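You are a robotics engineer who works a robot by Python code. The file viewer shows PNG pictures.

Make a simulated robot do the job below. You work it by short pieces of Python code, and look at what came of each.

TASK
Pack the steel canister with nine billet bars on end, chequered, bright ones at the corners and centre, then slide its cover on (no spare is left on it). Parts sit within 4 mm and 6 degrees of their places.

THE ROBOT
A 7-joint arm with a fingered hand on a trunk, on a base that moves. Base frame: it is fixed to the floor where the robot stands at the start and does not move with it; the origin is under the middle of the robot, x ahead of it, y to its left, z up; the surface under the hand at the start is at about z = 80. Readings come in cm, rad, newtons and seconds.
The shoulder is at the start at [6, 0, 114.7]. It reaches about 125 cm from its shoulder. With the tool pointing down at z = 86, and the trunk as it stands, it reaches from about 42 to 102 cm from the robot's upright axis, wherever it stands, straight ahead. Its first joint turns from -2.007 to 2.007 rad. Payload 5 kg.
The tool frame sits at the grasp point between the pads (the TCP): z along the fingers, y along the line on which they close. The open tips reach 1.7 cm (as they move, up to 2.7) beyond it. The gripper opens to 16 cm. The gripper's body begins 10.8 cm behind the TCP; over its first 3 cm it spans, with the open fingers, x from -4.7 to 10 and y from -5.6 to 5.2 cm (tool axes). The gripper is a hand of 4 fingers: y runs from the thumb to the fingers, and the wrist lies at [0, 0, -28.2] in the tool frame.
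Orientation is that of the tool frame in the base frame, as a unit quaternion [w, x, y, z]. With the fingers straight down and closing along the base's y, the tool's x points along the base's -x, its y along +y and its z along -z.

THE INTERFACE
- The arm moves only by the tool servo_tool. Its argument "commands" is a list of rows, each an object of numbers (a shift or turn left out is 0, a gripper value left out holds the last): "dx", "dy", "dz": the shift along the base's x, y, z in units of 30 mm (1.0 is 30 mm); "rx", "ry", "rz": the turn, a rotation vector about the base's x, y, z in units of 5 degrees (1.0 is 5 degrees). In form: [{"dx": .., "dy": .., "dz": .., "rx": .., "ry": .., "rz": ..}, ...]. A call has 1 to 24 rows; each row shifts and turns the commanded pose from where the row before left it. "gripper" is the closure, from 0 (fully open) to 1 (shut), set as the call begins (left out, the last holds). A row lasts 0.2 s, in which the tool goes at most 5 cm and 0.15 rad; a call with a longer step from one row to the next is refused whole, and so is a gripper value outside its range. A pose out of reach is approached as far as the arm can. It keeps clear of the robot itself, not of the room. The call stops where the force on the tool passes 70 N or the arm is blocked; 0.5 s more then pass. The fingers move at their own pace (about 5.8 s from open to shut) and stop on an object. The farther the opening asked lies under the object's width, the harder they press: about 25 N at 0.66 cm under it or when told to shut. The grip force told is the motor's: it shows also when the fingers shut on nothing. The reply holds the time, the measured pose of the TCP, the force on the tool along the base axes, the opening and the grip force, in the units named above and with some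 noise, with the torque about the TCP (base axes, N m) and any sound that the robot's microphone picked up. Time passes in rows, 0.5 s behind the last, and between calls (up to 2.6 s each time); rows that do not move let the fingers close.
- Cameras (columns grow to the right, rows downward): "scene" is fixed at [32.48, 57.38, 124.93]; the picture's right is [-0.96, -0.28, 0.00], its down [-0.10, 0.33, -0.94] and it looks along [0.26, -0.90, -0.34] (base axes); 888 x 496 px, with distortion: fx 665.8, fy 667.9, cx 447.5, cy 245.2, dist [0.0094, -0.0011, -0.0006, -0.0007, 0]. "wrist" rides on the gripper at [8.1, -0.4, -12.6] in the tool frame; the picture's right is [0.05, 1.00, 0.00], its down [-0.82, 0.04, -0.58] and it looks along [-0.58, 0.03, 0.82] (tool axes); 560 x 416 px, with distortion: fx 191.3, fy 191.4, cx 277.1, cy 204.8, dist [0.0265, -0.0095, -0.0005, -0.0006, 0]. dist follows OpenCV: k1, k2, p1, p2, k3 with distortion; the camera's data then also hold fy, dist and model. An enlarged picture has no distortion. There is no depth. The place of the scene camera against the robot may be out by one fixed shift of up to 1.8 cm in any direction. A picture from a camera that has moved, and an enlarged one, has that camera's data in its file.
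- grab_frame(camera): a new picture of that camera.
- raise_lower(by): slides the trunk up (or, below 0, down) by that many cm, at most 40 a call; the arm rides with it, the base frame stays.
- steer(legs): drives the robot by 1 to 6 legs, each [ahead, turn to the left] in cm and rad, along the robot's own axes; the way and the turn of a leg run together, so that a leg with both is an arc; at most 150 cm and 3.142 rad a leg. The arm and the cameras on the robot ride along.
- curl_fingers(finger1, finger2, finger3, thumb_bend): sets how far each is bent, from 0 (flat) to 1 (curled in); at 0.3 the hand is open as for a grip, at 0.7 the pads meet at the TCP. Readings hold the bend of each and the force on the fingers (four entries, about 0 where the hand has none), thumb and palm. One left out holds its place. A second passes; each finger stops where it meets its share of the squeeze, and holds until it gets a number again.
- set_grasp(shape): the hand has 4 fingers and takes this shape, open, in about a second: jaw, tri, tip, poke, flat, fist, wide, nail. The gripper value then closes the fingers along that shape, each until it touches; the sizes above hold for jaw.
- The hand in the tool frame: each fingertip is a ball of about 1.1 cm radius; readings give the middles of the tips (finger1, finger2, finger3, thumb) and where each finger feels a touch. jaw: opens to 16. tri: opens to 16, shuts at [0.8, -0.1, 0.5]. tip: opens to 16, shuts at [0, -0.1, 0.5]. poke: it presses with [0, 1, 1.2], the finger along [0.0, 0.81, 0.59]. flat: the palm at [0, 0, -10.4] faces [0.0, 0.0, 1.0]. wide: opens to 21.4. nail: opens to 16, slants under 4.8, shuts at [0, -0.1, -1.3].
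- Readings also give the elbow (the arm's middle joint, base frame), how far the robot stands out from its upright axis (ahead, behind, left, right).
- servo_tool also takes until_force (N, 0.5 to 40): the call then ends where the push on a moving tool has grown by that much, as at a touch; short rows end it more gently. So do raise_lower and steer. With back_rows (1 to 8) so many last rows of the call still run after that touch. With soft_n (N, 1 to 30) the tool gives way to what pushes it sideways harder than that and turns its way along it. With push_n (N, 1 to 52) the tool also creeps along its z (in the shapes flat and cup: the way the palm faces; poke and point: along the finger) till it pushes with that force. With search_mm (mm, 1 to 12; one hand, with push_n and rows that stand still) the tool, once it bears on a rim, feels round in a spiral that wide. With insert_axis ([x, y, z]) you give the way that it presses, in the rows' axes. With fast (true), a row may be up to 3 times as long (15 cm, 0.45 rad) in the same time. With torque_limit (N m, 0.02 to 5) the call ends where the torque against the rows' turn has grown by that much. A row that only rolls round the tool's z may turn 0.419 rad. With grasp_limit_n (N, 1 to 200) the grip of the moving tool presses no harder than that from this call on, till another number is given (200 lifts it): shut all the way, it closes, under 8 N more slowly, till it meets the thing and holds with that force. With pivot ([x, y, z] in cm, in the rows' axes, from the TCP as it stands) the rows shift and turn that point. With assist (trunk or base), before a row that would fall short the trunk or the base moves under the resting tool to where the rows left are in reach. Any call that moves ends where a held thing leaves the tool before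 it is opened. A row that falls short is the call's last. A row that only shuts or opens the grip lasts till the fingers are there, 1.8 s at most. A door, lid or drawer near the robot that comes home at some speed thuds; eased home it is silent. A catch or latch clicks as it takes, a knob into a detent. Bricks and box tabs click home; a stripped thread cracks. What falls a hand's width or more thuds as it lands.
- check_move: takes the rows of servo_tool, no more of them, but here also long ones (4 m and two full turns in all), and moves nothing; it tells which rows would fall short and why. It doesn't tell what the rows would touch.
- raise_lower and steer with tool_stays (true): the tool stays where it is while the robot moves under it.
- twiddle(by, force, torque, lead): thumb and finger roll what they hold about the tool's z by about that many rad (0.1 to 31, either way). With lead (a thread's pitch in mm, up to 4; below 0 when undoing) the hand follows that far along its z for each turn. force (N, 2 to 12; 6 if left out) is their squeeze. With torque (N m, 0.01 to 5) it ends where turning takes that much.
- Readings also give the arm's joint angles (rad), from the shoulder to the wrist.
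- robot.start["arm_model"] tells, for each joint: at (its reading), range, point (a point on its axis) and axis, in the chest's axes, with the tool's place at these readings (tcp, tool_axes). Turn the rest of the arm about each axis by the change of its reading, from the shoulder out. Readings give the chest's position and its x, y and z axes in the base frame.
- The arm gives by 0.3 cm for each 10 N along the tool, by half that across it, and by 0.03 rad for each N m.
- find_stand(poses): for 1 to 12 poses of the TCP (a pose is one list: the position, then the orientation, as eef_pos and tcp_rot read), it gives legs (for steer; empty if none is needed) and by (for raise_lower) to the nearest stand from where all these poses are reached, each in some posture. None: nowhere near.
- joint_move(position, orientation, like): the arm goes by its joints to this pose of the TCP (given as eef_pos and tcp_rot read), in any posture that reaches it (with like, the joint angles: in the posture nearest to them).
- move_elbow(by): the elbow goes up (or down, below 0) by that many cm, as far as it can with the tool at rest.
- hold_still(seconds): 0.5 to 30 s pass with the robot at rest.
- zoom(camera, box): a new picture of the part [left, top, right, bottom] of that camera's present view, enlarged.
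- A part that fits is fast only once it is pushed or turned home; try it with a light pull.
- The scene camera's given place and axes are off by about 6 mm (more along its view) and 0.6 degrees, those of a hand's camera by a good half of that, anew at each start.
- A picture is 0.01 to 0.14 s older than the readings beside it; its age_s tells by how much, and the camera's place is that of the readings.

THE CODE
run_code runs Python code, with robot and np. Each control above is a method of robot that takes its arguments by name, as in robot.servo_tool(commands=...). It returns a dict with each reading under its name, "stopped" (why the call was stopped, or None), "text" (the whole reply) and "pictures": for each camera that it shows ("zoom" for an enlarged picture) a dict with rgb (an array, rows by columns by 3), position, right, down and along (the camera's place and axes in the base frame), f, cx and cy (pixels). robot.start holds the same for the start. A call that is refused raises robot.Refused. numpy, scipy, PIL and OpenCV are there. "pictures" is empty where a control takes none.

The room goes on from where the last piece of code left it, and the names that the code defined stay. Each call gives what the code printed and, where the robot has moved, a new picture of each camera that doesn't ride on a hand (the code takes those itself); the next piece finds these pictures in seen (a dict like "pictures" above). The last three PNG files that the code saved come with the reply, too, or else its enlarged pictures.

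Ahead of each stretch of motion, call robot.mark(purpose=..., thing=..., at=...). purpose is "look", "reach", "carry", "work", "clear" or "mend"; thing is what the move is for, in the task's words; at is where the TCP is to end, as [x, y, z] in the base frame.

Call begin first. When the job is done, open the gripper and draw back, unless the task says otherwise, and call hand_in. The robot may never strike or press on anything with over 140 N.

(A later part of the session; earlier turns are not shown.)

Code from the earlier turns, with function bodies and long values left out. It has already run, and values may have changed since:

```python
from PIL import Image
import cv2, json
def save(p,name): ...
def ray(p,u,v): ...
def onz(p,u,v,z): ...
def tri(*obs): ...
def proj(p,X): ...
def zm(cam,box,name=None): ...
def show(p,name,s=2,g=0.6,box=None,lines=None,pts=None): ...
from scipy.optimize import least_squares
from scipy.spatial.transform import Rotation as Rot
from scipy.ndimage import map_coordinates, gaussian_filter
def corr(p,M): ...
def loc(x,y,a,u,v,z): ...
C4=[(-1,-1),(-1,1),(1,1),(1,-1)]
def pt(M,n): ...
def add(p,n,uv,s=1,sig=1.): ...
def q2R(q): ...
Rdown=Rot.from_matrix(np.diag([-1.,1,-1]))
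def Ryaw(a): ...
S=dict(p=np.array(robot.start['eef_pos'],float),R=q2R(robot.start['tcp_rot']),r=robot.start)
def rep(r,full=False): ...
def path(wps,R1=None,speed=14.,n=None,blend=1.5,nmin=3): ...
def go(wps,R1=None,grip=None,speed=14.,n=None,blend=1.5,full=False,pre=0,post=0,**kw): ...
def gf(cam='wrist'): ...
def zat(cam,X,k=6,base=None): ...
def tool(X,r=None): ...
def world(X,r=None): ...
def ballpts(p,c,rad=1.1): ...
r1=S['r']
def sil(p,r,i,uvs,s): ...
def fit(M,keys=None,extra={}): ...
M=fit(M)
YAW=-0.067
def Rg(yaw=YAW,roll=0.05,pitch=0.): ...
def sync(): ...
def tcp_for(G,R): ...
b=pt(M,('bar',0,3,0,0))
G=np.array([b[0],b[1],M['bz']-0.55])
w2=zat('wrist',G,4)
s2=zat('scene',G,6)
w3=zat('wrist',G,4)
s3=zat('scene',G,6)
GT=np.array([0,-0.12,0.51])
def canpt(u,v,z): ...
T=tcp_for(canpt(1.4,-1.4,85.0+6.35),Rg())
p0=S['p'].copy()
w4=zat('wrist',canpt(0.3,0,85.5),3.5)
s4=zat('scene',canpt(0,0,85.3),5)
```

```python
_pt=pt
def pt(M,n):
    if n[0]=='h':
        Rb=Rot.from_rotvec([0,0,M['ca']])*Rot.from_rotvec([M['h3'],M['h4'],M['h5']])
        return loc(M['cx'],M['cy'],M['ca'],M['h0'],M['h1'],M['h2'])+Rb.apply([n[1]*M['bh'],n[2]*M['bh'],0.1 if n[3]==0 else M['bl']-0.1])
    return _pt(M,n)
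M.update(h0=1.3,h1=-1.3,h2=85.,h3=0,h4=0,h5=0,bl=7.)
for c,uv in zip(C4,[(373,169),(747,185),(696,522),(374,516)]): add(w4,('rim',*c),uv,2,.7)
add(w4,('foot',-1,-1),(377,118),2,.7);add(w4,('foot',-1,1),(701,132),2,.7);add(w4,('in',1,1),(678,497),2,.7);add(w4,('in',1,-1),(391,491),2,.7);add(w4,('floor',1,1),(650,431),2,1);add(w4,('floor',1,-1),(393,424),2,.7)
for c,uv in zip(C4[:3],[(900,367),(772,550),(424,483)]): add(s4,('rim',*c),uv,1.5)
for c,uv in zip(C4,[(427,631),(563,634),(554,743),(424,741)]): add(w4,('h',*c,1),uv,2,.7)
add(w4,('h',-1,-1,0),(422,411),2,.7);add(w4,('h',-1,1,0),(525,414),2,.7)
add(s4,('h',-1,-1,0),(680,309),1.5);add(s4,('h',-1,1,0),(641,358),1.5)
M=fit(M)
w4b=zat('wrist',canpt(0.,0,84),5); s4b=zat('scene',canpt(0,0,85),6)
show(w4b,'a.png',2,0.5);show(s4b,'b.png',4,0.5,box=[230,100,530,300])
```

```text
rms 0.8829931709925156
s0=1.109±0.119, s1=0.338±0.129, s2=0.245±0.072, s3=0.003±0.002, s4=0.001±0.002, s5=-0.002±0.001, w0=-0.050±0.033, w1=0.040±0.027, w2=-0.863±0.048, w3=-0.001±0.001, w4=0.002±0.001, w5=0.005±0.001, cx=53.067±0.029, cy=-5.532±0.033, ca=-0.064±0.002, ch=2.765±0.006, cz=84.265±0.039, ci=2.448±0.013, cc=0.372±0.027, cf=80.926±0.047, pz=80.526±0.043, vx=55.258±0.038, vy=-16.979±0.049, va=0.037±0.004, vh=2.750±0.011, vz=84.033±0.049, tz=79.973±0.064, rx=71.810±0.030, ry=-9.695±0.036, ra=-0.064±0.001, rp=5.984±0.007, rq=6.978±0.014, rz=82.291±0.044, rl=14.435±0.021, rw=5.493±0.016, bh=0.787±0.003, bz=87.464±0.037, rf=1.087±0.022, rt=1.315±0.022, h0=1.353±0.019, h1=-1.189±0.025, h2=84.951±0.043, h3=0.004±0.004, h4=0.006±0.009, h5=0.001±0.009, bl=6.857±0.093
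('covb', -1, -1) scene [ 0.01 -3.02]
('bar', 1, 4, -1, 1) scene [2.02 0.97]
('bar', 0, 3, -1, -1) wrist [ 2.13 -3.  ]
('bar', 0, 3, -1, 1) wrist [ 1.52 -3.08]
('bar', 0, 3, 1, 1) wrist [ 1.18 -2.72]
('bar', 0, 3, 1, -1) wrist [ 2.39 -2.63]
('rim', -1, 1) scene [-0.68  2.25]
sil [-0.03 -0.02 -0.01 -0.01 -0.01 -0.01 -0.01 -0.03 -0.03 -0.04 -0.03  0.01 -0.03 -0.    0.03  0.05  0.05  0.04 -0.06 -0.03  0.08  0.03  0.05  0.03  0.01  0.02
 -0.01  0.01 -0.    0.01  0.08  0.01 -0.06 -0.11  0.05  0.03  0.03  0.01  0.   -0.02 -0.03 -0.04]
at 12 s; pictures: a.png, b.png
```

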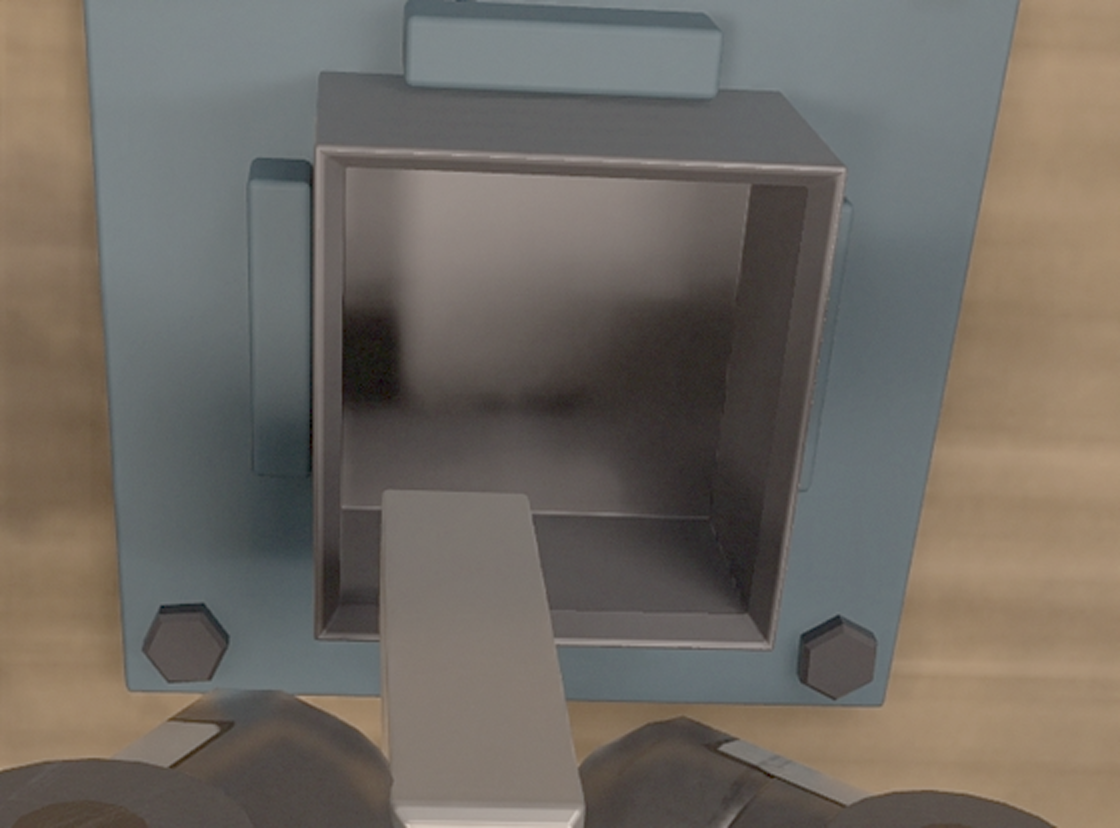

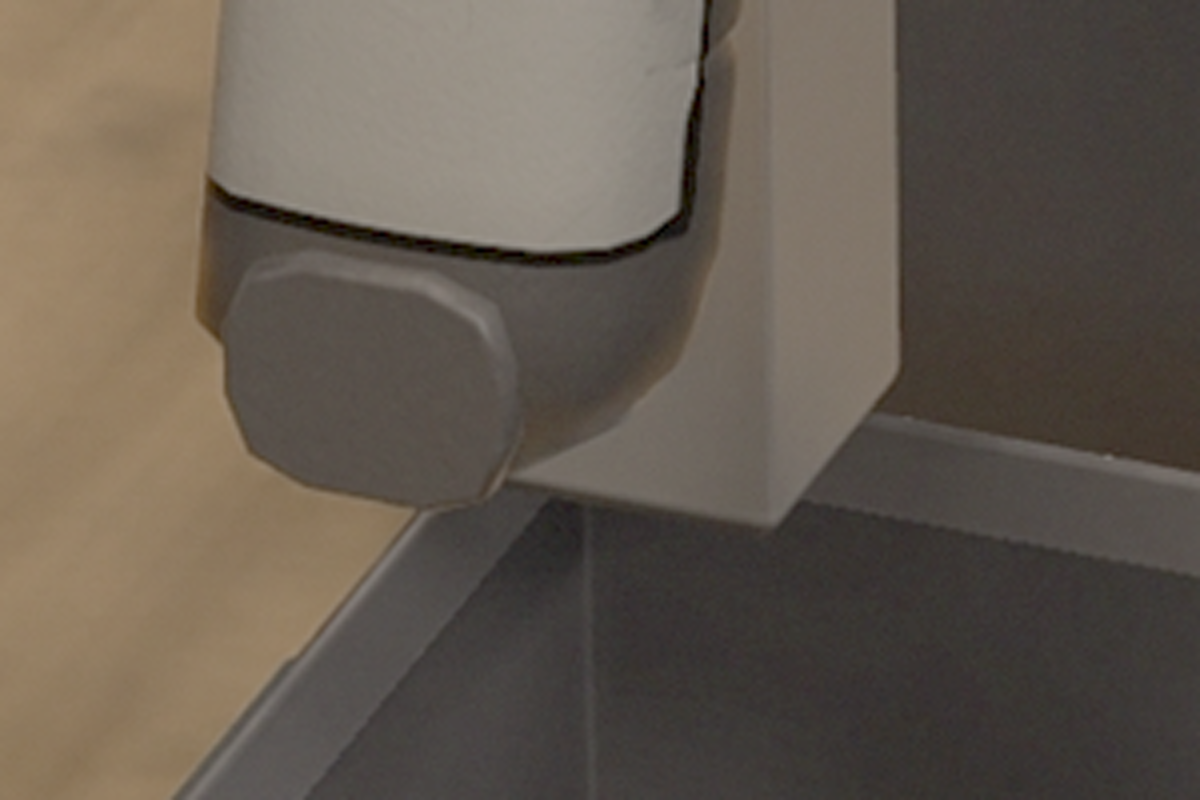

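```python
CH=0.11
def barT(m,k):
    Rc=Rot.from_rotvec([0,0,m['ca']])
    return loc(m['cx'],m['cy'],m['ca'],m[k+'0'],m[k+'1'],m[k+'2']),(Rc*Rot.from_rotvec([m[k+'3'],m[k+'4'],m[k+'5']])).as_matrix()
def ring(h,z): return [np.array([a*h,b*h,z]) for a,b in C4]
def segs(m,bars):
    out=[]; o=np.array([m['cx'],m['cy'],0]); Rc=Rot.from_rotvec([0,0,m['ca']]).as_matrix()
    rim,foot,inn,flo=ring(m['ch'],m['cz']),ring(m['ch'],m['pz']),ring(m['ci'],m['cz']-m['cc']),ring(m['ci'],m['cf'])
    for i in range(4):
        j=(i+1)%4
        for nm,a,b in (('rim',rim[i],rim[j]),('in',inn[i],inn[j]),('floor',flo[i],flo[j]),('cv',rim[i],rim[i]-[0,0,2.4]),('foot',foot[i],foot[i]*.85+foot[j]*.15),('foot',foot[j],foot[j]*.85+foot[i]*.15)):
            out.append((o+Rc@a,o+Rc@b,nm+str(i)))
    for k in bars:
        t,R=barT(m,k); lo,hi=ring(m['bh'],CH),ring(m['bh'],m['bl']-CH)
        for i in range(4):
            j=(i+1)%4
            for nm,a,b in (('v',lo[i],hi[i]),('lo',lo[i],lo[j]),('hi',hi[i],hi[j])): out.append((t+R@a,t+R@b,k+nm+str(i)))
    return out
def occl(m,bars):
    O=[]; o=np.array([m['cx'],m['cy'],0]); Rc=Rot.from_rotvec([0,0,m['ca']]).as_matrix(); Z=np.array([0,0,1.])
    D4=[np.array(v,float) for v in ((1,0,0),(0,1,0),(-1,0,0),(0,-1,0))]
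    def put(pl,t,R):
        N=np.array([R@n/np.linalg.norm(n) for n,q in pl]); O.append((N,np.array([N[i]@(t+R@q) for i,(n,q) in enumerate(pl)])-0.012))
    for d in D4:
        e=np.cross(Z,d)
        put([(d,d*m['ch']),(-d,d*m['ci']),(e,e*m['ch']),(-e,-e*m['ch']),(Z,Z*m['cz']),(-Z,Z*m['pz']),(-d*m['cc']+Z*(m['ch']-m['ci']-.06),d*m['ci']+Z*(m['cz']-m['cc']))],o,Rc)
    for k in bars:
        t,R=barT(m,k)
        put([(d,d*m['bh']) for d in D4]+[(Z,Z*m['bl']),(-Z,Z*0)]+[(d+Z,d*m['bh']+Z*(m['bl']-CH)) for d in D4]+[(d-Z,d*m['bh']+Z*CH) for d in D4],t,R)
    return O
def balls(r):
    t=np.array(r['fingertips']);B=[]
    for i,dirs,rad in ((0,[0,-.6,-.8],1.35),(2,[0,-.6,-.8],1.35),(1,[0,.72,-.69],1.15),(3,[0,-.43,-.9],1.35)):
        for s in np.arange(0,11 if i in(0,2) else 6,.6): B.append((world(t[i]+s*np.array(dirs),r),rad))
    return B
def visible(X,cam,O,B):
    d=cam-X; vis=np.ones(len(X),bool)
    for N,c in O:
        num=c-X@N.T; den=d@N.T; t=num/np.where(abs(den)<1e-9,1e-9,den)
        t0=np.where(den<0,t,0).max(1).clip(0); t1=np.where(den>=0,t,1).min(1)
        vis&=~(t0<t1)
    u=d/np.linalg.norm(d,axis=1)[:,None]
    for c,rad in B:
        s=((c-X)*u).sum(1).clip(0); vis&=np.linalg.norm(X+u*s[:,None]-c,axis=1)>rad
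    return vis
def cam2(p,m):
    q=corr(p,m)
    if p['cam']=='wrist':
        Rd=Rot.from_rotvec([m['d3'],m['d4'],m['d5']]); q['position']=q['position']+[m['d0'],m['d1'],m['d2']]
        for k in('right','down','along'): q[k]=Rd.apply(q[k])
    return q
def efit(m,pics,bars,free,ranges=(7,4,2.5,2),r=None,segf=None,occf=None,verbose=False):
    segf=segf or segs; occf=occf or occl
    keys=list(free); x0=np.array([m[k] for k in keys],float); sg=np.array([free[k] for k in keys]); x=x0.copy(); B=balls(r or S['r'])
    ims=[gaussian_filter((p['rgb']/255.)**0.6*255,(.6,.6,0)) for p in pics]
    for rg in ranges:
        mm={**m,**dict(zip(keys,x))}; sgs=segf(mm,bars); O=occf(mm,bars)
        idx=[];ts=[]
        for i,(a,b,nm) in enumerate(sgs):
            L=np.linalg.norm(b-a); tt=np.linspace(.2/L,1-.2/L,max(3,int(L/.22))); idx+=[i]*len(tt); ts+=list(tt)
        idx=np.array(idx);ts=np.array(ts)[:,None]
        def pts(sgs):
            A=np.array([s[0] for s in sgs])[idx];Bb=np.array([s[1] for s in sgs])[idx]; return A+(Bb-A)*ts,Bb-A
        X,D=pts(sgs); data=[]
        for p,im in zip(pics,ims):
            q=cam2(p,mm); uv=proj(q,X); tg=proj(q,X+D*1e-3)-uv; tg/=np.linalg.norm(tg,axis=1)[:,None]; nr=np.stack([-tg[:,1],tg[:,0]],1)
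            ok=visible(X,q['position'],O,B)&(uv>10).all(1)&(uv[:,0]<im.shape[1]-10)&(uv[:,1]<im.shape[0]-10)
            ii=np.where(ok)[0]; ds=np.arange(-rg-1,rg+1.01,.25)
            P=uv[ii,None,None]+nr[ii,None,None]*ds[None,:,None,None]+tg[ii,None,None]*np.arange(-3,4)[None,None,:,None]
            pr=np.stack([map_coordinates(im[...,c],[P[...,1],P[...,0]],order=1).mean(2) for c in range(3)],-1)
            g=np.linalg.norm(pr[:,4:]-pr[:,:-4],axis=-1); dd=ds[2:-2]
            pk=np.zeros_like(g,bool); pk[:,1:-1]=(g[:,1:-1]>=g[:,2:])&(g[:,1:-1]>g[:,:-2])
            j=(np.where(pk,g,0)*np.exp(-.5*(dd/(rg*.7))**2)).argmax(1).clip(1,len(dd)-2); a=np.arange(len(ii))
            off=dd[j]+.25*.5*(g[a,j-1]-g[a,j+1])/np.minimum(g[a,j-1]-2*g[a,j]+g[a,j+1],-1e-6)
            good=pk[a,j]&(g[a,j]>3.)
            data.append((p,ii[good],(uv[ii]+nr[ii]*off[:,None])[good],nr[ii][good],np.clip(g[a,j][good]/12,.3,1)))
        def res(x):
            mm={**m,**dict(zip(keys,x))}; X,_=pts(segf(mm,bars))
            out=[((proj(cam2(p,mm),X[ii])-e)*n).sum(1)*w/.8 for p,ii,e,n,w in data]
            out=np.concatenate(out); c=max(1,rg/3); out=np.sign(out)*c*np.sqrt(np.log1p((out/c)**2))
            return np.r_[out,(x-x0)/sg]
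        s=least_squares(res,x,x_scale=sg); x=s.x
    sd=np.sqrt(np.diag(np.linalg.pinv(s.jac.T@s.jac))); mm={**m,**dict(zip(keys,x))}
    S['fit']=dict(data=data,sd=dict(zip(keys,sd)),X=pts(segf(mm,bars))[0],m=mm,rms=np.sqrt(np.mean(s.fun**2)))
    if verbose:
        print('rms',S['fit']['rms'],', '.join(f'{k}={v:.3f}±{e:.3f}' for k,v,e in zip(keys,x,sd)))
        for p,ii,e,n,w in data:
            rr=((proj(cam2(p,mm),S['fit']['X'][ii])-e)*n).sum(1)
            print(p['cam'],' '.join(f'{sgs[i][2]}:{np.median(rr[idx[ii]==i]):.1f}({(idx[ii]==i).sum()})' for i in np.unique(idx[ii])))
    return mm
def showfit(name,s=1.5,which=None,crop=True):
    F=S['fit'];ims=[]
    for k,(p,ii,e,n,w) in enumerate(F['data']):
        if which is not None and k not in which: continue
        uv=proj(cam2(p,F['m']),F['X'][ii]); H,Wd=p['rgb'].shape[:2]
        box=[int(max(0,uv[:,0].min()-45)),0,int(min(Wd,uv[:,0].max()+45)),H]
        ims.append(show(p,None,s*498/H,0.55,box=box,pts=uv))
    h=min(i.shape[0] for i in ims); Image.fromarray(np.hstack([i[:h] for i in ims])).save(name)
M.update({f'd{i}':0. for i in range(6)}); M['bl']=7.0
FD={**{f'd{i}':.05 for i in range(3)},**{f'd{i}':.002 for i in range(3,6)}}
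FH={**{f'h{i}':.3 for i in range(3)},**{f'h{i}':.04 for i in range(3,6)}}
w4c=zat('wrist',canpt(1.,-1,89),6)
m=efit(M,[w4b,w4c,s4b],['h'],{**FD,**FH,'cx':.1,'cy':.1,'ca':.01,'ch':.05,'ci':.05,'cc':.1,'cf':.1,'cz':.05,'pz':.05,'bh':.03,'bl':.05},verbose=True)
showfit('a.png')
```

```text
rms 0.5810444600864911 d0=0.042±0.020, d1=0.002±0.037, d2=-0.035±0.022, d3=0.002±0.001, d4=0.000±0.001, d5=-0.005±0.001, h0=1.399±0.006, h1=-1.199±0.004, h2=84.923±0.023, h3=0.008±0.001, h4=-0.001±0.003, h5=0.017±0.003, cx=53.075±0.012, cy=-5.520±0.035, ca=-0.070±0.001, ch=2.754±0.003, ci=2.467±0.003, cc=0.410±0.005, cf=80.942±0.025, cz=84.322±0.023, pz=80.498±0.036, bh=0.809±0.002, bl=7.020±0.034
wrist rim0:0.1(25) in0:-0.0(22) cv0:0.0(10) foot0:0.1(3) foot0:-0.2(3) rim1:0.3(25) in1:0.3(21) floor1:-0.6(16) cv1:0.1(10) rim2:-1.1(15) in2:0.2(13) floor2:0.1(13) rim3:0.2(25) in3:-0.2(22) floor3:0.0(19) cv3:0.4(3) hv0:-0.4(25) hlo0:-0.2(7) hhi0:-0.0(7) hv1:-0.0(26) hv3:0.0(11) hlo3:0.1(7)
wrist rim1:0.5(16) in1:0.5(11) floor1:-0.4(5) rim2:-1.3(15) in2:0.4(13) floor2:0.1(13) rim3:0.3(15) in3:-0.8(13) floor3:-0.7(8) cv3:0.5(3) hv0:-0.1(25) hlo0:0.0(7) hhi0:-0.4(7) hv1:0.1(26) hhi1:-0.9(2) hhi2:-0.6(6) hv3:0.4(12) hlo3:-0.5(7) hhi3:-2.1(1)
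scene rim0:-0.5(25) in0:0.3(21) cv0:0.1(10) rim1:-0.6(25) cv1:-0.2(6) rim2:0.2(16) in2:-0.0(17) floor2:1.0(1) cv2:-0.5(10) rim3:-1.0(18) in3:-0.1(17) floor3:0.1(14) hv0:-0.0(13) hlo0:0.3(7) hv1:0.7(4) hlo1:-0.2(3)
at 12 s; pictures: none, as the robot has not moved
```

```python
for k in ('cx','cy','ca','ch','ci','cc','cf','cz','pz'): M[k]=m[k]
M['bh']=0.805; M['ca']=-0.068
import time, os
def keep_hand(m):
    t,R=barT(m,'h'); Rt=q2R(S['r']['tcp_rot']); S['hand']=(tool(t),Rt.inv()*Rot.from_matrix(R))
def guess_hand(m):
    t,R=S['hand']; Rc=Rot.from_rotvec([0,0,m['ca']]); u=Rc.inv().apply(world(t)-[m['cx'],m['cy'],0]); rv=(Rc.inv()*q2R(S['r']['tcp_rot'])*R).as_rotvec()
    return {**m,**{f'h{i}':v for i,v in enumerate([*u,*rv])}}
def pb(m,k):
    v=np.array([m[k+str(i)] for i in range(6)]); top=v[:3]+Rot.from_rotvec(v[3:]).apply([0,0,7.]); sd=S['fit']['sd']
    print(k,'foot',v[:3],'top',top,'rot(mrad)',(v[3:]*1e3).round(0),'sd',np.array([sd.get(k+str(i),0) for i in range(3)]))
def cdir(d): return Rot.from_rotvec([0,0,M['ca']]).apply(d)
keep_hand(m); pb(m,'h'); print(S['hand'][0])
T=S['p']+cdir([1.57-m['h0'],-1.53-m['h1'],M['cf']+0.5-m['h2']])
r=go([T+[-0.05,0.1,2.8],T],n=6)
w5=zat('wrist',canpt(0.2,0,84.5),4.5); s5=zat('scene',canpt(0,0,85),6)
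t0=time.time();m=efit(guess_hand(M),[w5,s5],['h'],{**FD,**FH},verbose=True);pb(m,'h');print(time.time()-t0)
showfit('f.png')
```

```text
h foot [ 1.4  -1.2  84.92] top [ 1.39 -1.25 91.92] rot(mrad) [ 8. -1. 17.] sd [0.01 0.   0.02]
[-0.15 -0.45  6.89]
t 13.7 stop None cmd [54.56 -7.13 88.38] pos [54.41, -6.98, 88.51] rot(mrad) [ 50.   0. -62.] F [0.5, -0.5, -0.9] w 1.18 g 10.1 ff [0.0, 8.4, 0.0, 0.0, 8.4, 0.1] tips [0.02, 1.51, 0.62] [-0.03, -1.99, 0.42]
    touch: [-, [0.05, 0.63, 0.55], -, [0.09, -0.87, 0.32]]
rms 0.5864717885000305 d0=-0.011±0.018, d1=-0.051±0.023, d2=0.001±0.015, d3=0.002±0.001, d4=0.000±0.001, d5=-0.004±0.001, h0=1.658±0.006, h1=-1.461±0.006, h2=81.348±0.021, h3=0.008±0.002, h4=0.006±0.002, h5=-0.006±0.004
wrist rim0:0.1(25) in0:-0.1(22) cv0:0.2(10) foot0:-0.2(3) foot0:0.1(3) rim1:0.1(25) in1:0.3(22) floor1:-0.5(17) cv1:0.1(10) in2:0.1(5) floor2:-0.2(12) rim3:0.3(22) in3:-0.7(21) cv3:0.5(4) foot3:0.2(3) foot3:-0.6(3) hv0:0.4(26) hlo0:-0.0(7) hhi0:-0.0(7) hv1:-0.4(27) hhi1:0.0(2) hhi2:-0.6(4) hv3:0.0(12) hlo3:-0.9(7)
scene rim0:1.3(25) in0:0.4(21) cv0:0.0(10) rim1:-0.6(11) cv1:-0.7(9) rim2:0.1(3) cv2:-0.6(10) rim3:-1.4(17) in3:-0.5(15) floor3:-0.4(10) hv0:-0.2(10) hlo0:-0.7(3)
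h foot [ 1.66 -1.46 81.35] top [ 1.7  -1.52 88.35] rot(mrad) [ 8.  6. -6.] sd [0.01 0.01 0.02]
0.37377262115478516
at 14 s; pictures: scene, f.png
```

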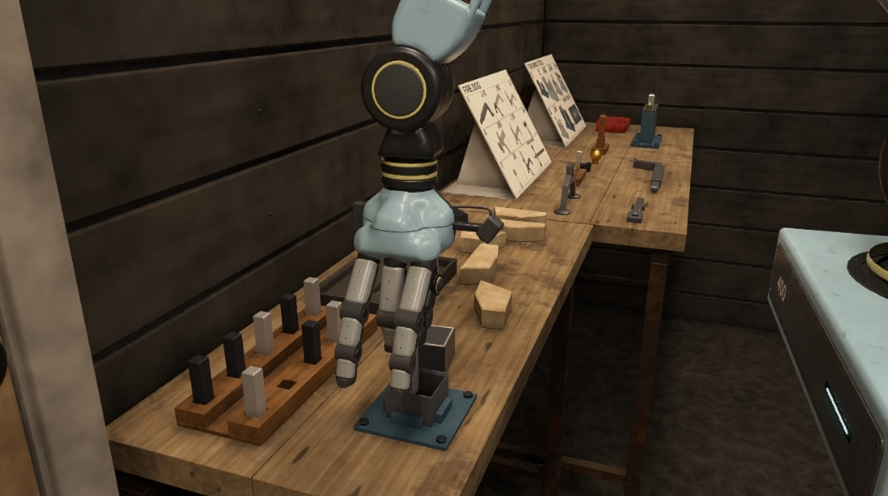

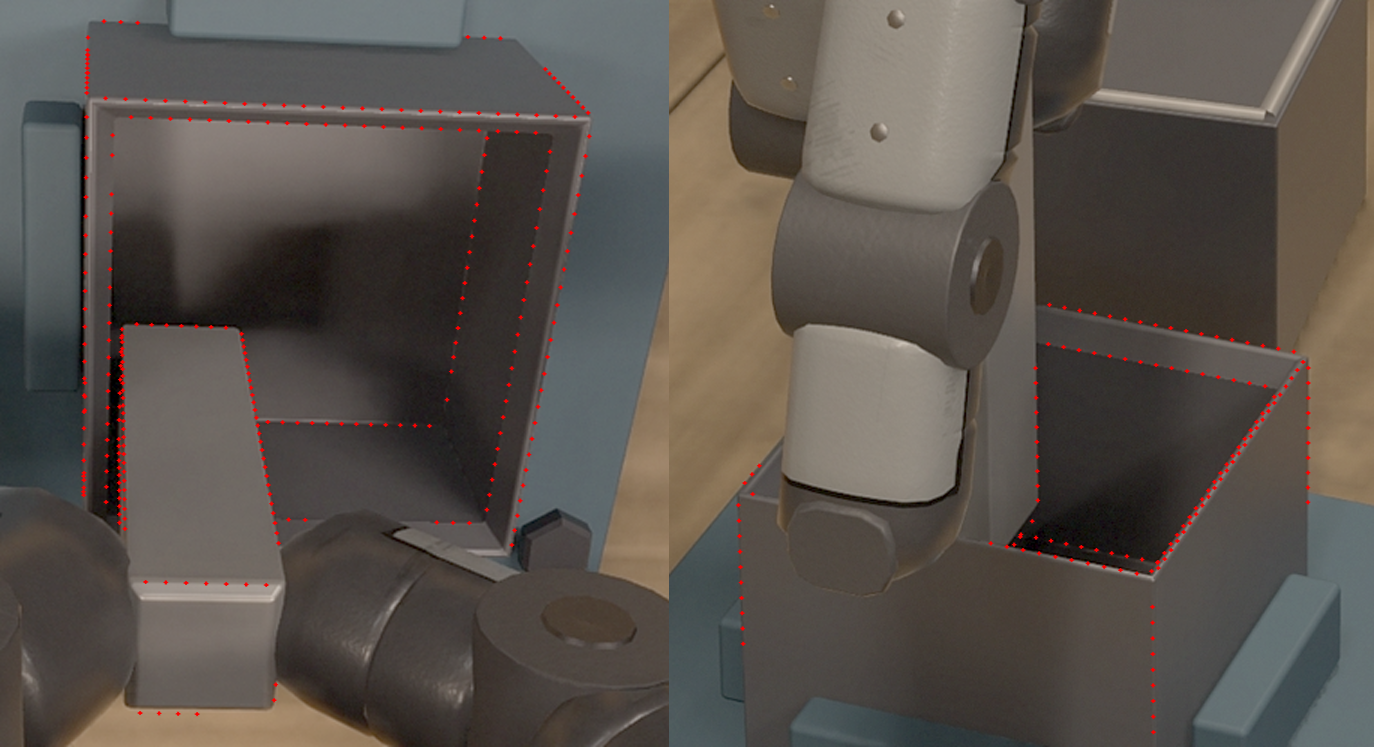

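```python
def norm_view(p,f=1100,c=(200,330),sz=(400,520)):
    s=p['f']/f; A=np.array([[s,0,p['cx']-s*c[0]],[0,s,p['cy']-s*c[1]]])
    return cv2.warpAffine((255*(p['rgb']/255.)**.6).astype(np.uint8),A,sz,flags=cv2.WARP_INVERSE_MAP|cv2.INTER_CUBIC)
w5c=zat('wrist',world([0,0,1.5]),6)
Image.fromarray(np.hstack([norm_view(p) for p in (w3,w4,w4c,w5c)])).save('n.png')
```

```text
at 14 s; pictures: n.png
```

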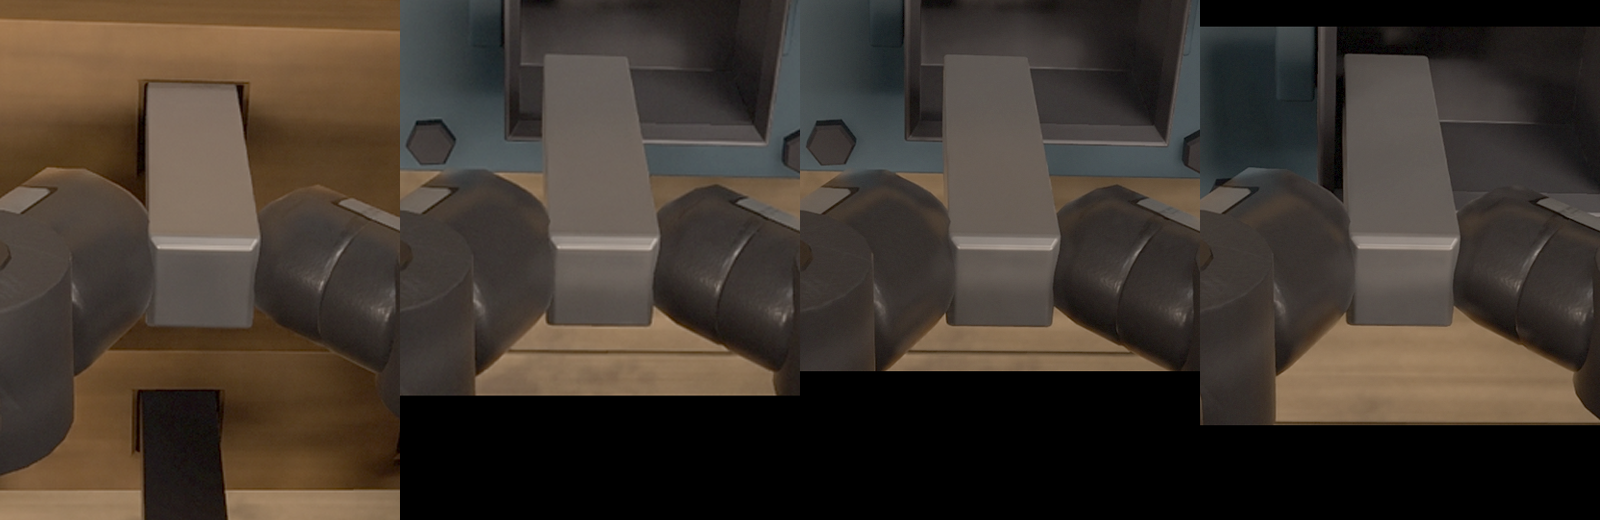

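```python
import inspect
from scipy.spatial import cKDTree
def efit(m,pics,bars,free,ranges=(6,3.5,2.5,2),r=None,segf=None,occf=None,verbose=False):
    segf=segf or segs; occf=occf or occl
    keys=list(free); x0=np.array([m[k] for k in keys],float); sg=np.array([free[k] for k in keys]); x=x0.copy(); B=balls(r or S['r'])
    ims=[gaussian_filter((p['rgb']/255.)**0.6*255,(.6,.6,0)) for p in pics]
    for rg in ranges:
        mm={**m,**dict(zip(keys,x))}; sgs=segf(mm,bars); O=occf(mm,bars)
        idx=[];ts=[]
        for i,(a,b,nm) in enumerate(sgs):
            L=np.linalg.norm(b-a); tt=np.linspace(.2/L,1-.2/L,int(np.clip(L/.13,3,24))); idx+=[i]*len(tt); ts+=list(tt)
        idx=np.array(idx);ts=np.array(ts)[:,None]
        def pts(sgs):
            A=np.array([s[0] for s in sgs])[idx];Bb=np.array([s[1] for s in sgs])[idx]; return A+(Bb-A)*ts,Bb-A
        X,D=pts(sgs); data=[]
        for p,im in zip(pics,ims):
            q=cam2(p,mm); uv=proj(q,X); tg=proj(q,X+D*1e-3)-uv; tg/=np.linalg.norm(tg,axis=1)[:,None]; nr=np.stack([-tg[:,1],tg[:,0]],1)
            ok=visible(X,q['position'],O,B)&(uv>10).all(1)&(uv[:,0]<im.shape[1]-10)&(uv[:,1]<im.shape[0]-10)
            ii=np.where(ok)[0]
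            dv=uv[ii,None]-uv[None,ii]
            amb=(abs((dv*nr[ii,None]).sum(-1))<3.5)&(abs((dv*tg[ii,None]).sum(-1))<7)&(idx[ii,None]!=idx[None,ii])&(abs(tg[ii]@tg[ii].T)>.9)
            ii=ii[~amb.any(1)]
            if len(ii)==0: continue
            ds=np.arange(-rg-1,rg+1.01,.25)
            P=uv[ii,None,None]+nr[ii,None,None]*ds[None,:,None,None]+tg[ii,None,None]*np.arange(-3,4)[None,None,:,None]
            pr=np.stack([map_coordinates(im[...,c],[P[...,1],P[...,0]],order=1).mean(2) for c in range(3)],-1)
            g=np.linalg.norm(pr[:,4:]-pr[:,:-4],axis=-1); dd=ds[2:-2]
            pk=np.zeros_like(g,bool); pk[:,1:-1]=(g[:,1:-1]>=g[:,2:])&(g[:,1:-1]>g[:,:-2])
            j=(np.where(pk,np.minimum(g,15),0)*np.exp(-.5*(dd/(rg*.7))**2)).argmax(1).clip(1,len(dd)-2); a=np.arange(len(ii))
            off=dd[j]+.25*.5*(g[a,j-1]-g[a,j+1])/np.minimum(g[a,j-1]-2*g[a,j]+g[a,j+1],-1e-6)
            good=pk[a,j]&(g[a,j]>3.)
            data.append((p,ii[good],(uv[ii]+nr[ii]*off[:,None])[good],nr[ii][good],np.clip(g[a,j][good]/12,.3,1)))
        def res(x):
            mm={**m,**dict(zip(keys,x))}; X,_=pts(segf(mm,bars))
            out=[((proj(cam2(p,mm),X[ii])-e)*n).sum(1)*w/1.5 for p,ii,e,n,w in data]
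            out=np.concatenate(out); c=max(.6,rg/4); out=np.sign(out)*c*np.sqrt(np.log1p((out/c)**2))
            return np.r_[out,(x-x0)/sg]
        s=least_squares(res,x,x_scale=sg); x=s.x
    sd=np.sqrt(np.diag(np.linalg.pinv(s.jac.T@s.jac))); mm={**m,**dict(zip(keys,x))}
    S['fit']=dict(data=data,sd=dict(zip(keys,sd)),X=pts(segf(mm,bars))[0],m=mm,rms=np.sqrt(np.mean(s.fun**2)))
    if verbose:
        print('rms',S['fit']['rms'],', '.join(f'{k}={v:.3f}±{e:.3f}' for k,v,e in zip(keys,x,sd)))
        for p,ii,e,n,w in data:
            rr=((proj(cam2(p,mm),S['fit']['X'][ii])-e)*n).sum(1)
            print(p['cam'],' '.join(f'{sgs[i][2]}:{np.median(rr[idx[ii]==i]):.1f}({(idx[ii]==i).sum()})' for i in np.unique(idx[ii])))
    return mm
FH={'h0':.15,'h1':.2,'h2':.05,'h3':.03,'h4':.03,'h5':.03}
m=efit(guess_hand(M),[w5,s5],['h'],{**FD,**FH});pb(m,'h')
T=S['p']+cdir([1.66-m['h0'],-1.66-m['h1'],M['cf']-m['h2']])
r=go([T+[0,0,.35],T],n=3,post=2)
w5=zat('wrist',canpt(0.2,0,84.5),4.2); s5=zat('scene',canpt(0,0,85),6)
m=efit(guess_hand(M),[w5,s5],['h'],{**FD,**FH},verbose=True);pb(m,'h')
showfit('f.png')
```

```text
h foot [ 1.6  -1.49 81.58] top [ 1.58 -1.53 88.58] rot(mrad) [ 7. -2. 15.] sd [0.02 0.02 0.04]
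t 14.9 stop None cmd [54.61 -7.3  87.75] pos [54.58, -7.3, 87.86] rot(mrad) [ 48.  -2. -62.] F [0.5, 1.1, 1.3] w 1.19 g 9.9 ff [0.0, 9.3, 0.0, 0.1, 8.6, 0.0] tips [0.02, 1.51, 0.62] [-0.03, -1.99, 0.42]
    mean force: [-0.1, 0.66, 1.36]
    touch: [-, [0.09, 0.73, 0.56], -, [0.04, -0.9, 0.39]]
rms 0.28548413249566496 d0=0.050±0.023, d1=-0.021±0.028, d2=-0.009±0.025, d3=-0.000±0.002, d4=-0.001±0.001, d5=-0.001±0.001, h0=1.668±0.023, h1=-1.797±0.069, h2=80.946±0.044, h3=0.015±0.014, h4=0.028±0.003, h5=0.009±0.018
wrist rim0:0.2(24) in0:-0.1(24) cv0:2.0(4) foot0:-0.0(6) foot0:-0.4(6) rim1:0.1(24) in1:0.2(24) floor1:-0.3(17) cv1:0.1(18) rim2:-2.3(1) in2:0.5(5) floor2:0.0(15) rim3:-0.2(16) in3:0.0(16) foot3:-1.1(1) hv0:-0.0(8) hlo0:0.0(11) hhi0:0.0(11) hhi2:-2.3(1)
scene rim0:1.4(4) cv0:0.1(18) rim1:-0.9(10) cv1:-0.5(18) rim2:0.2(4) cv2:-0.5(18) rim3:-1.3(16) in3:-0.3(16) floor3:-0.3(9) hlo0:0.1(5) hv1:1.6(1)
h foot [ 1.67 -1.8  80.95] top [ 1.87 -1.9  87.94] rot(mrad) [15. 28.  9.] sd [0.02 0.07 0.04]
at 15 s; pictures: scene, f.png
```

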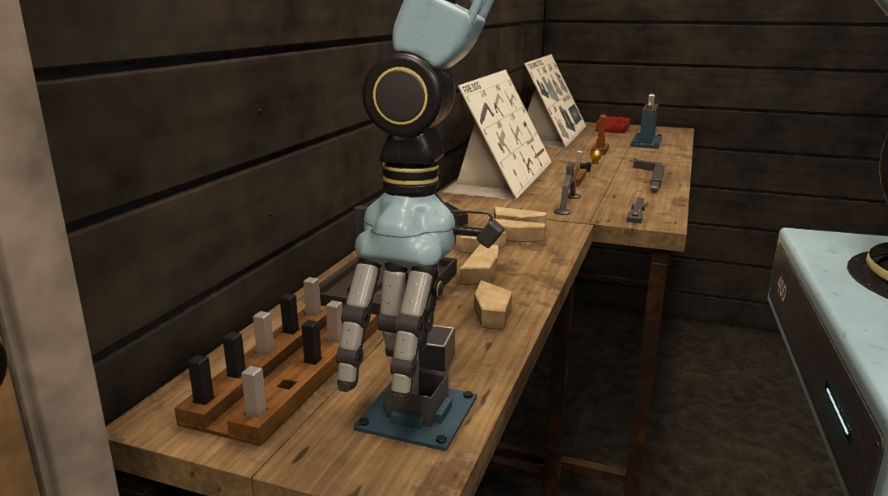

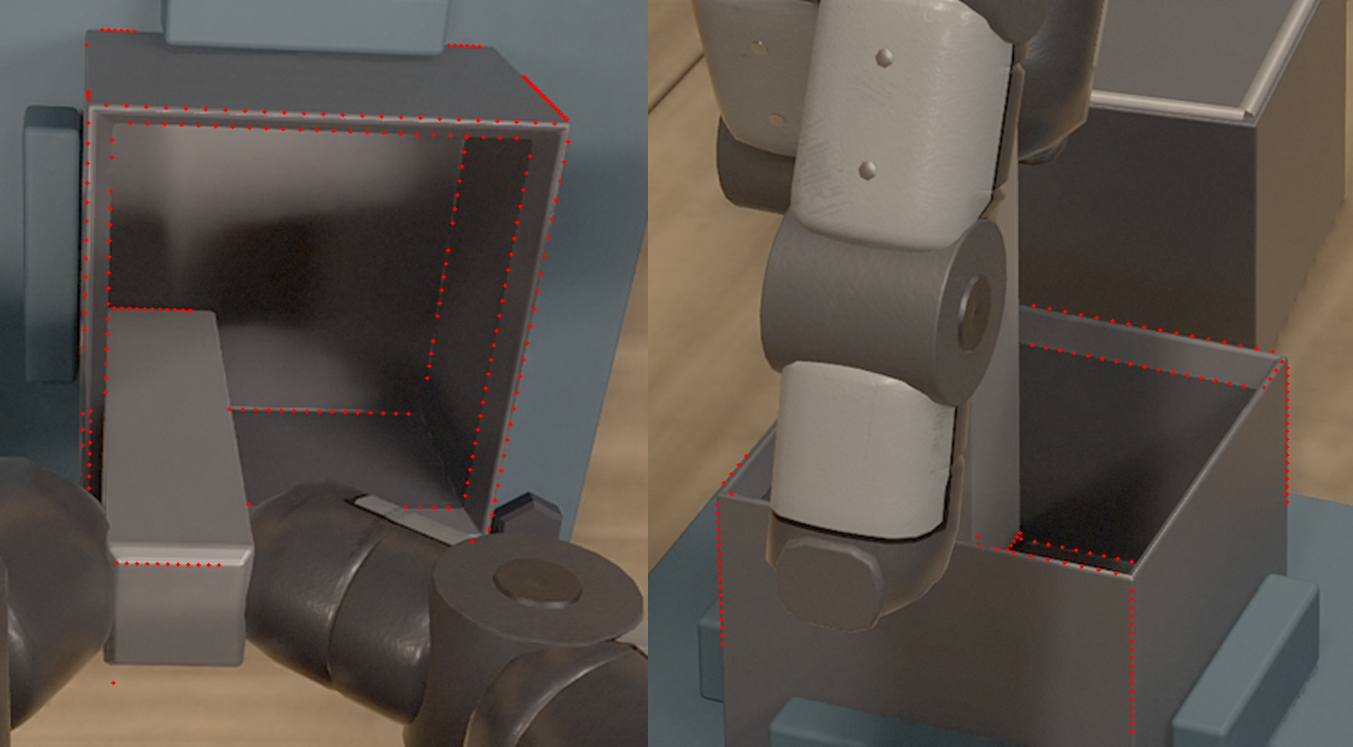

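```python
def grads(p):
    if 'g' not in p:
        im=(p['rgb']/255.)**0.6*255
        p['g']=(gaussian_filter(im,(1,1,0),order=(0,1,0)),gaussian_filter(im,(1,1,0),order=(1,0,0)))
    return p['g']
def coarse(m,pics,bars,k,rng=(.3,.3,.04,.03),z=0.):
    # search foot x,y and top x,y of bar k for best edge support
    sg=[s for s in segs(m,bars) if s[2].startswith(k+'v') or s[2].startswith(k+'lo') or s[2].startswith(k+'hi')]
    X=np.array([a+(b-a)*t for a,b,_ in sg for t in np.linspace(.1,.9,14)]); D=np.array([b-a for a,b,_ in sg for t in range(14)])
    O=occl(m,bars);B=balls(S['r']); f=((X[:,2]-m[k+'2'])/7)[:,None]; V=[]
    for p in pics:
        q=cam2(p,m); uv=proj(q,X); H,Wd=p['rgb'].shape[:2]
        ok=visible(X,q['position'],O,B)&(uv>5).all(1)&(uv[:,0]<Wd-5)&(uv[:,1]<H-5)
        tg=proj(q,X+D*1e-3)-uv; tg/=np.linalg.norm(tg,axis=1)[:,None]
        Jx=(proj(q,X+cdir([.01,0,0]))-uv)*100;Jy=(proj(q,X+cdir([0,.01,0]))-uv)*100;Jz=(proj(q,X+[0,0,.01])-uv)*100
        V.append((grads(p),uv[ok],np.stack([-tg[:,1],tg[:,0]],1)[ok],np.stack([Jx,Jy,Jx*f*7,Jy*f*7,Jz])[:,ok]))
    def score(C):
        sc=np.zeros(len(C))
        for (gx,gy),uv,nr,J in V:
            P=np.rint(uv[None]+np.einsum('ck,knd->cnd',C,J)).astype(int); u=P[...,0].clip(0,gx.shape[1]-1);v=P[...,1].clip(0,gx.shape[0]-1)
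            g=np.linalg.norm(gx[v,u]*nr[None,:,0,None]+gy[v,u]*nr[None,:,1,None],axis=-1); sc+=(g/(g+5)).sum(1)
        return sc
    rs=np.random.RandomState(0); w=np.array([*rng,z]); C=rs.uniform(-1,1,(12000,5))*w; sc=score(C)
    for sh in (.15,.06):
        top=C[np.argsort(-sc)[:40]]; C=np.vstack([top,np.repeat(top,100,0)+rs.randn(4000,5)*w*sh]); sc=score(C)
    c=C[sc.argmax()]
    return {**m,k+'0':m[k+'0']+c[0],k+'1':m[k+'1']+c[1],k+'4':m[k+'4']+c[2],k+'3':m[k+'3']-c[3],k+'2':m[k+'2']+c[4]}
PL=[]
def measure(held=True,new=None,name='f.png',zc=84.5,k=4.2,verbose=False,uc=0.2):
    w=zat('wrist',canpt(uc,0,zc),k); s=zat('scene',canpt(0,0,max(85.3,zc-1)),5); pics=[w,s]; S['pics']=pics
    m=guess_hand(M) if held else dict(M); bars=PL+(['h'] if held else [])
    m=efit(m,pics,bars,{**FD,'cx':.02,'cy':.02,'ca':.003},ranges=(6,3))
    free={**FD,'cx':.02,'cy':.02,'ca':.003}
    for b in PL:
        if new and b in new: m=coarse(m,pics,bars,b,(.3,.3,.003,.003))
        free.update({b+'0':.1,b+'1':.1,b+'5':.02,b+'3':.002,b+'4':.002})
    if held: m=coarse(m,pics,bars,'h'); free.update(FH)
    m=efit(m,pics,bars,free,ranges=(3.5,2.5,2),verbose=verbose)
    print('d',np.array([m[f'd{i}'] for i in range(3)]),'can',round(m['cx'],2),round(m['cy'],2),round(m['ca'],3))
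    for b in bars: pb(m,b)
    if name: showfit(name)
    return m
m=measure(verbose=True)
```

```text
rms 0.2469908562221045 d0=0.034±0.024, d1=-0.009±0.029, d2=-0.025±0.025, d3=0.001±0.002, d4=-0.002±0.001, d5=-0.003±0.002, cx=53.072±0.006, cy=-5.505±0.009, ca=-0.070±0.002, h0=1.697±0.015, h1=-1.631±0.019, h2=80.918±0.033, h3=0.014±0.004, h4=-0.011±0.003, h5=0.017±0.013
wrist rim0:0.2(24) in0:-0.1(24) cv0:1.9(4) foot0:-0.2(6) foot0:-0.3(6) rim1:0.1(24) in1:0.2(24) floor1:-0.1(17) cv1:0.1(18) rim2:-2.4(1) in2:0.5(5) floor2:0.0(14) rim3:-0.1(16) in3:-0.0(15) foot3:-1.0(1) hv0:-0.1(4) hlo0:0.0(12) hhi0:-0.4(11) hv1:-0.0(21) hhi2:-0.7(12) hv3:0.6(1)
scene rim0:0.9(4) cv0:0.1(18) rim1:0.7(10) cv1:-0.1(18) foot1:0.7(6) rim2:0.3(4) cv2:-0.3(18) rim3:-0.4(16) in3:0.3(16) floor3:0.5(9) hv0:0.2(7) hlo0:-0.6(2)
d [ 0.03 -0.01 -0.02] can 53.07 -5.5 -0.07
h foot [ 1.7  -1.63 80.92] top [ 1.62 -1.73 87.92] rot(mrad) [ 14. -11.  17.] sd [0.02 0.02 0.03]
at 15 s; pictures: f.png
```

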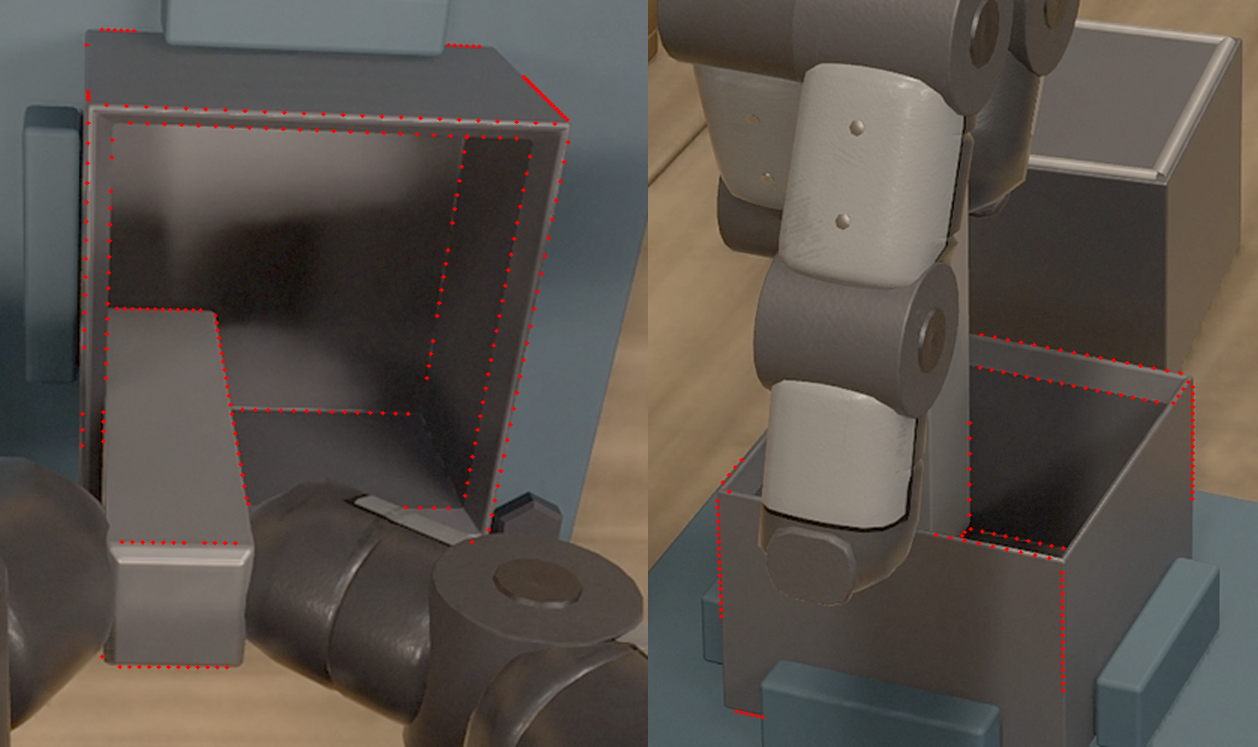

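```python
YAW=-0.07
def placed(k,u,v):
    PL.append(k); M.update({k+'0':u,k+'1':v,k+'2':M['cf'],k+'3':0.,k+'4':0.,k+'5':0.})
def release(thing,grip=0.83,n=1):
    robot.mark(purpose='clear',thing=thing,at=S['p'].tolist())
    rep(robot.servo_tool(commands=[{'dx':0.}]*n,gripper=grip))
def to_bar(row,i,thing,depth=0.55,zt=91.6):
    b=pt(M,('bar',row,i,0,0)); G=np.array([b[0],b[1],M['bz']-depth]); T=tcp_for(G,Rg(YAW)); S['G']=G
    robot.mark(purpose='reach',thing=thing,at=T.tolist())
    p0=S['p'].copy(); z=max(zt,p0[2]+1.5)
    go([[p0[0],p0[1],z],[T[0],T[1],zt],T],Rg(YAW),grip=0.83,speed=16,blend=1.8)
    print('grasp err',world(GT)-G)
release('bright billet bar'); placed('A',1.66,-1.64)
m=measure(False,['A'])
```

```text
t 16.5 stop None cmd [54.61 -7.3  87.75] pos [54.46, -7.31, 87.8] rot(mrad) [ 48.  -2. -62.] F [0.1, -0.1, -0.5] w 2.69 g 0.0 ff [0.1, 0.0, 0.0, 0.0, 0.0, 0.1] tips [-0.01, 2.39, 0.66] [0.02, -2.65, 0.37]
    mean force: [0.17, 0.19, 0.56]
d [0.06 0.01 0.01] can 53.08 -5.49 -0.067
A foot [ 1.69 -1.66 80.94] top [ 1.65 -1.65 87.94] rot(mrad) [-1. -6.  4.] sd [0.01 0.01 0.  ]
at 17 s; pictures: scene, f.png
```

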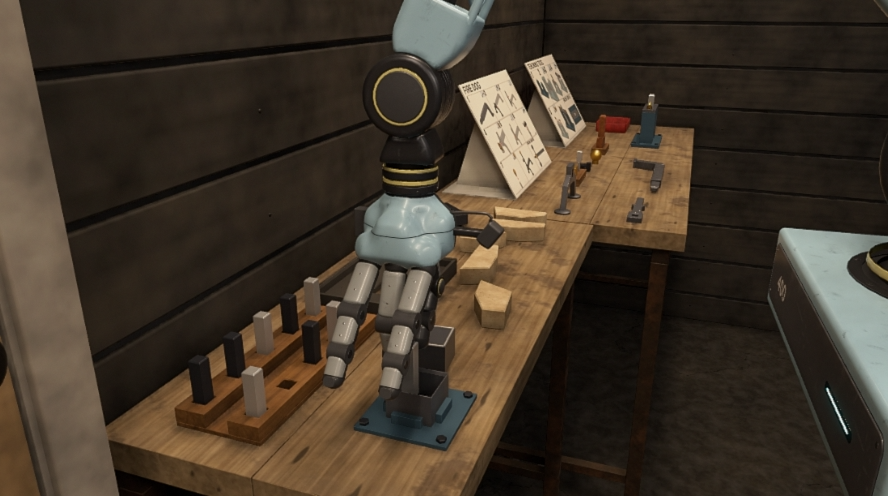

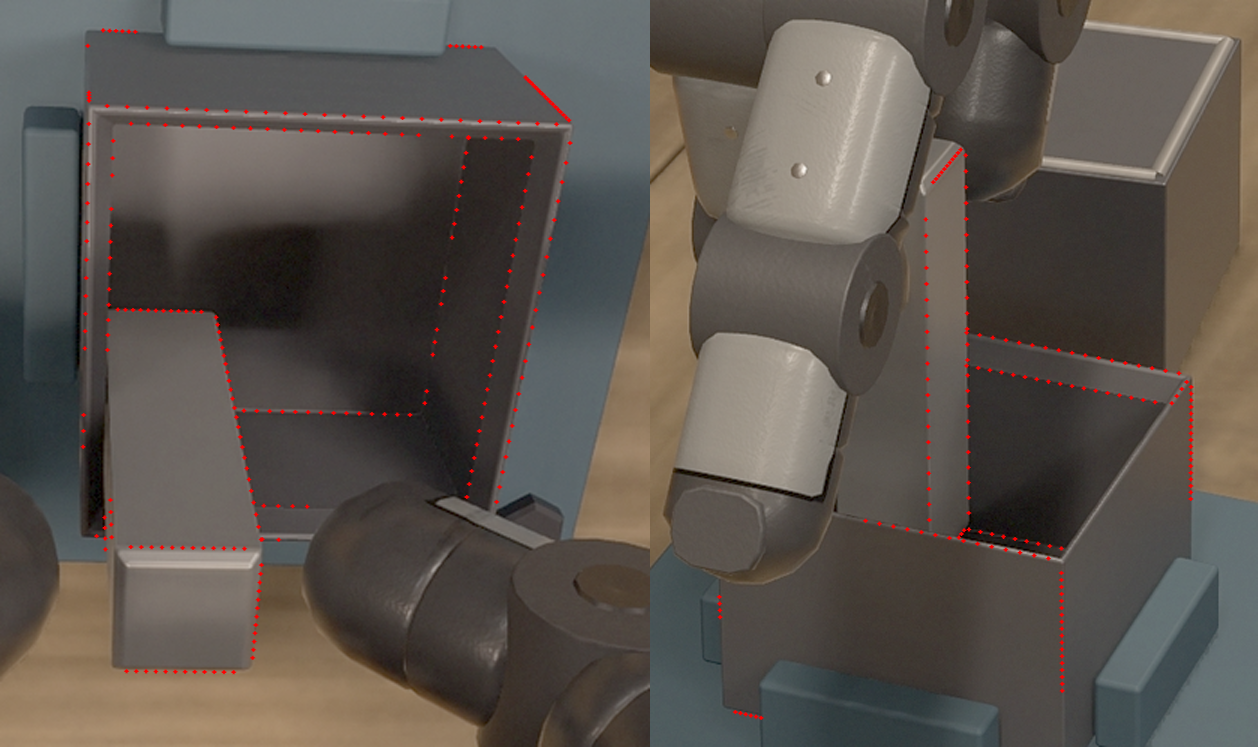

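```python
M.update(cx=53.075,cy=-5.50,A0=1.665,A1=-1.655); YAW=-0.074
to_bar(0,2,'dark billet bar')
def look_pick(name='p.png'):
    w=zat('wrist',S['G'],5); s=zat('scene',canpt(0,0,84.5),5)
    Image.fromarray(np.hstack([show(w,None,498/w['rgb'].shape[0],.6)[:497],show(s,None,1,.6,box=[220,0,670,498])[:497]])).save(name)
look_pick()
```

```text
t 19.1 stop None cmd [68.34 -9.38 87.43] pos [68.11, -9.35, 87.48] rot(mrad) [ 48.  -2. -72.] F [-0.5, -0.7, 0.4] w 2.7 g 0.2 ff [0.0, 0.0, 0.1, 0.1, 0.0, 0.0] tips [-0.01, 2.39, 0.66] [0.02, -2.65, 0.37]
grasp err [-0.23  0.03  0.05]
at 19 s; pictures: scene, p.png
```

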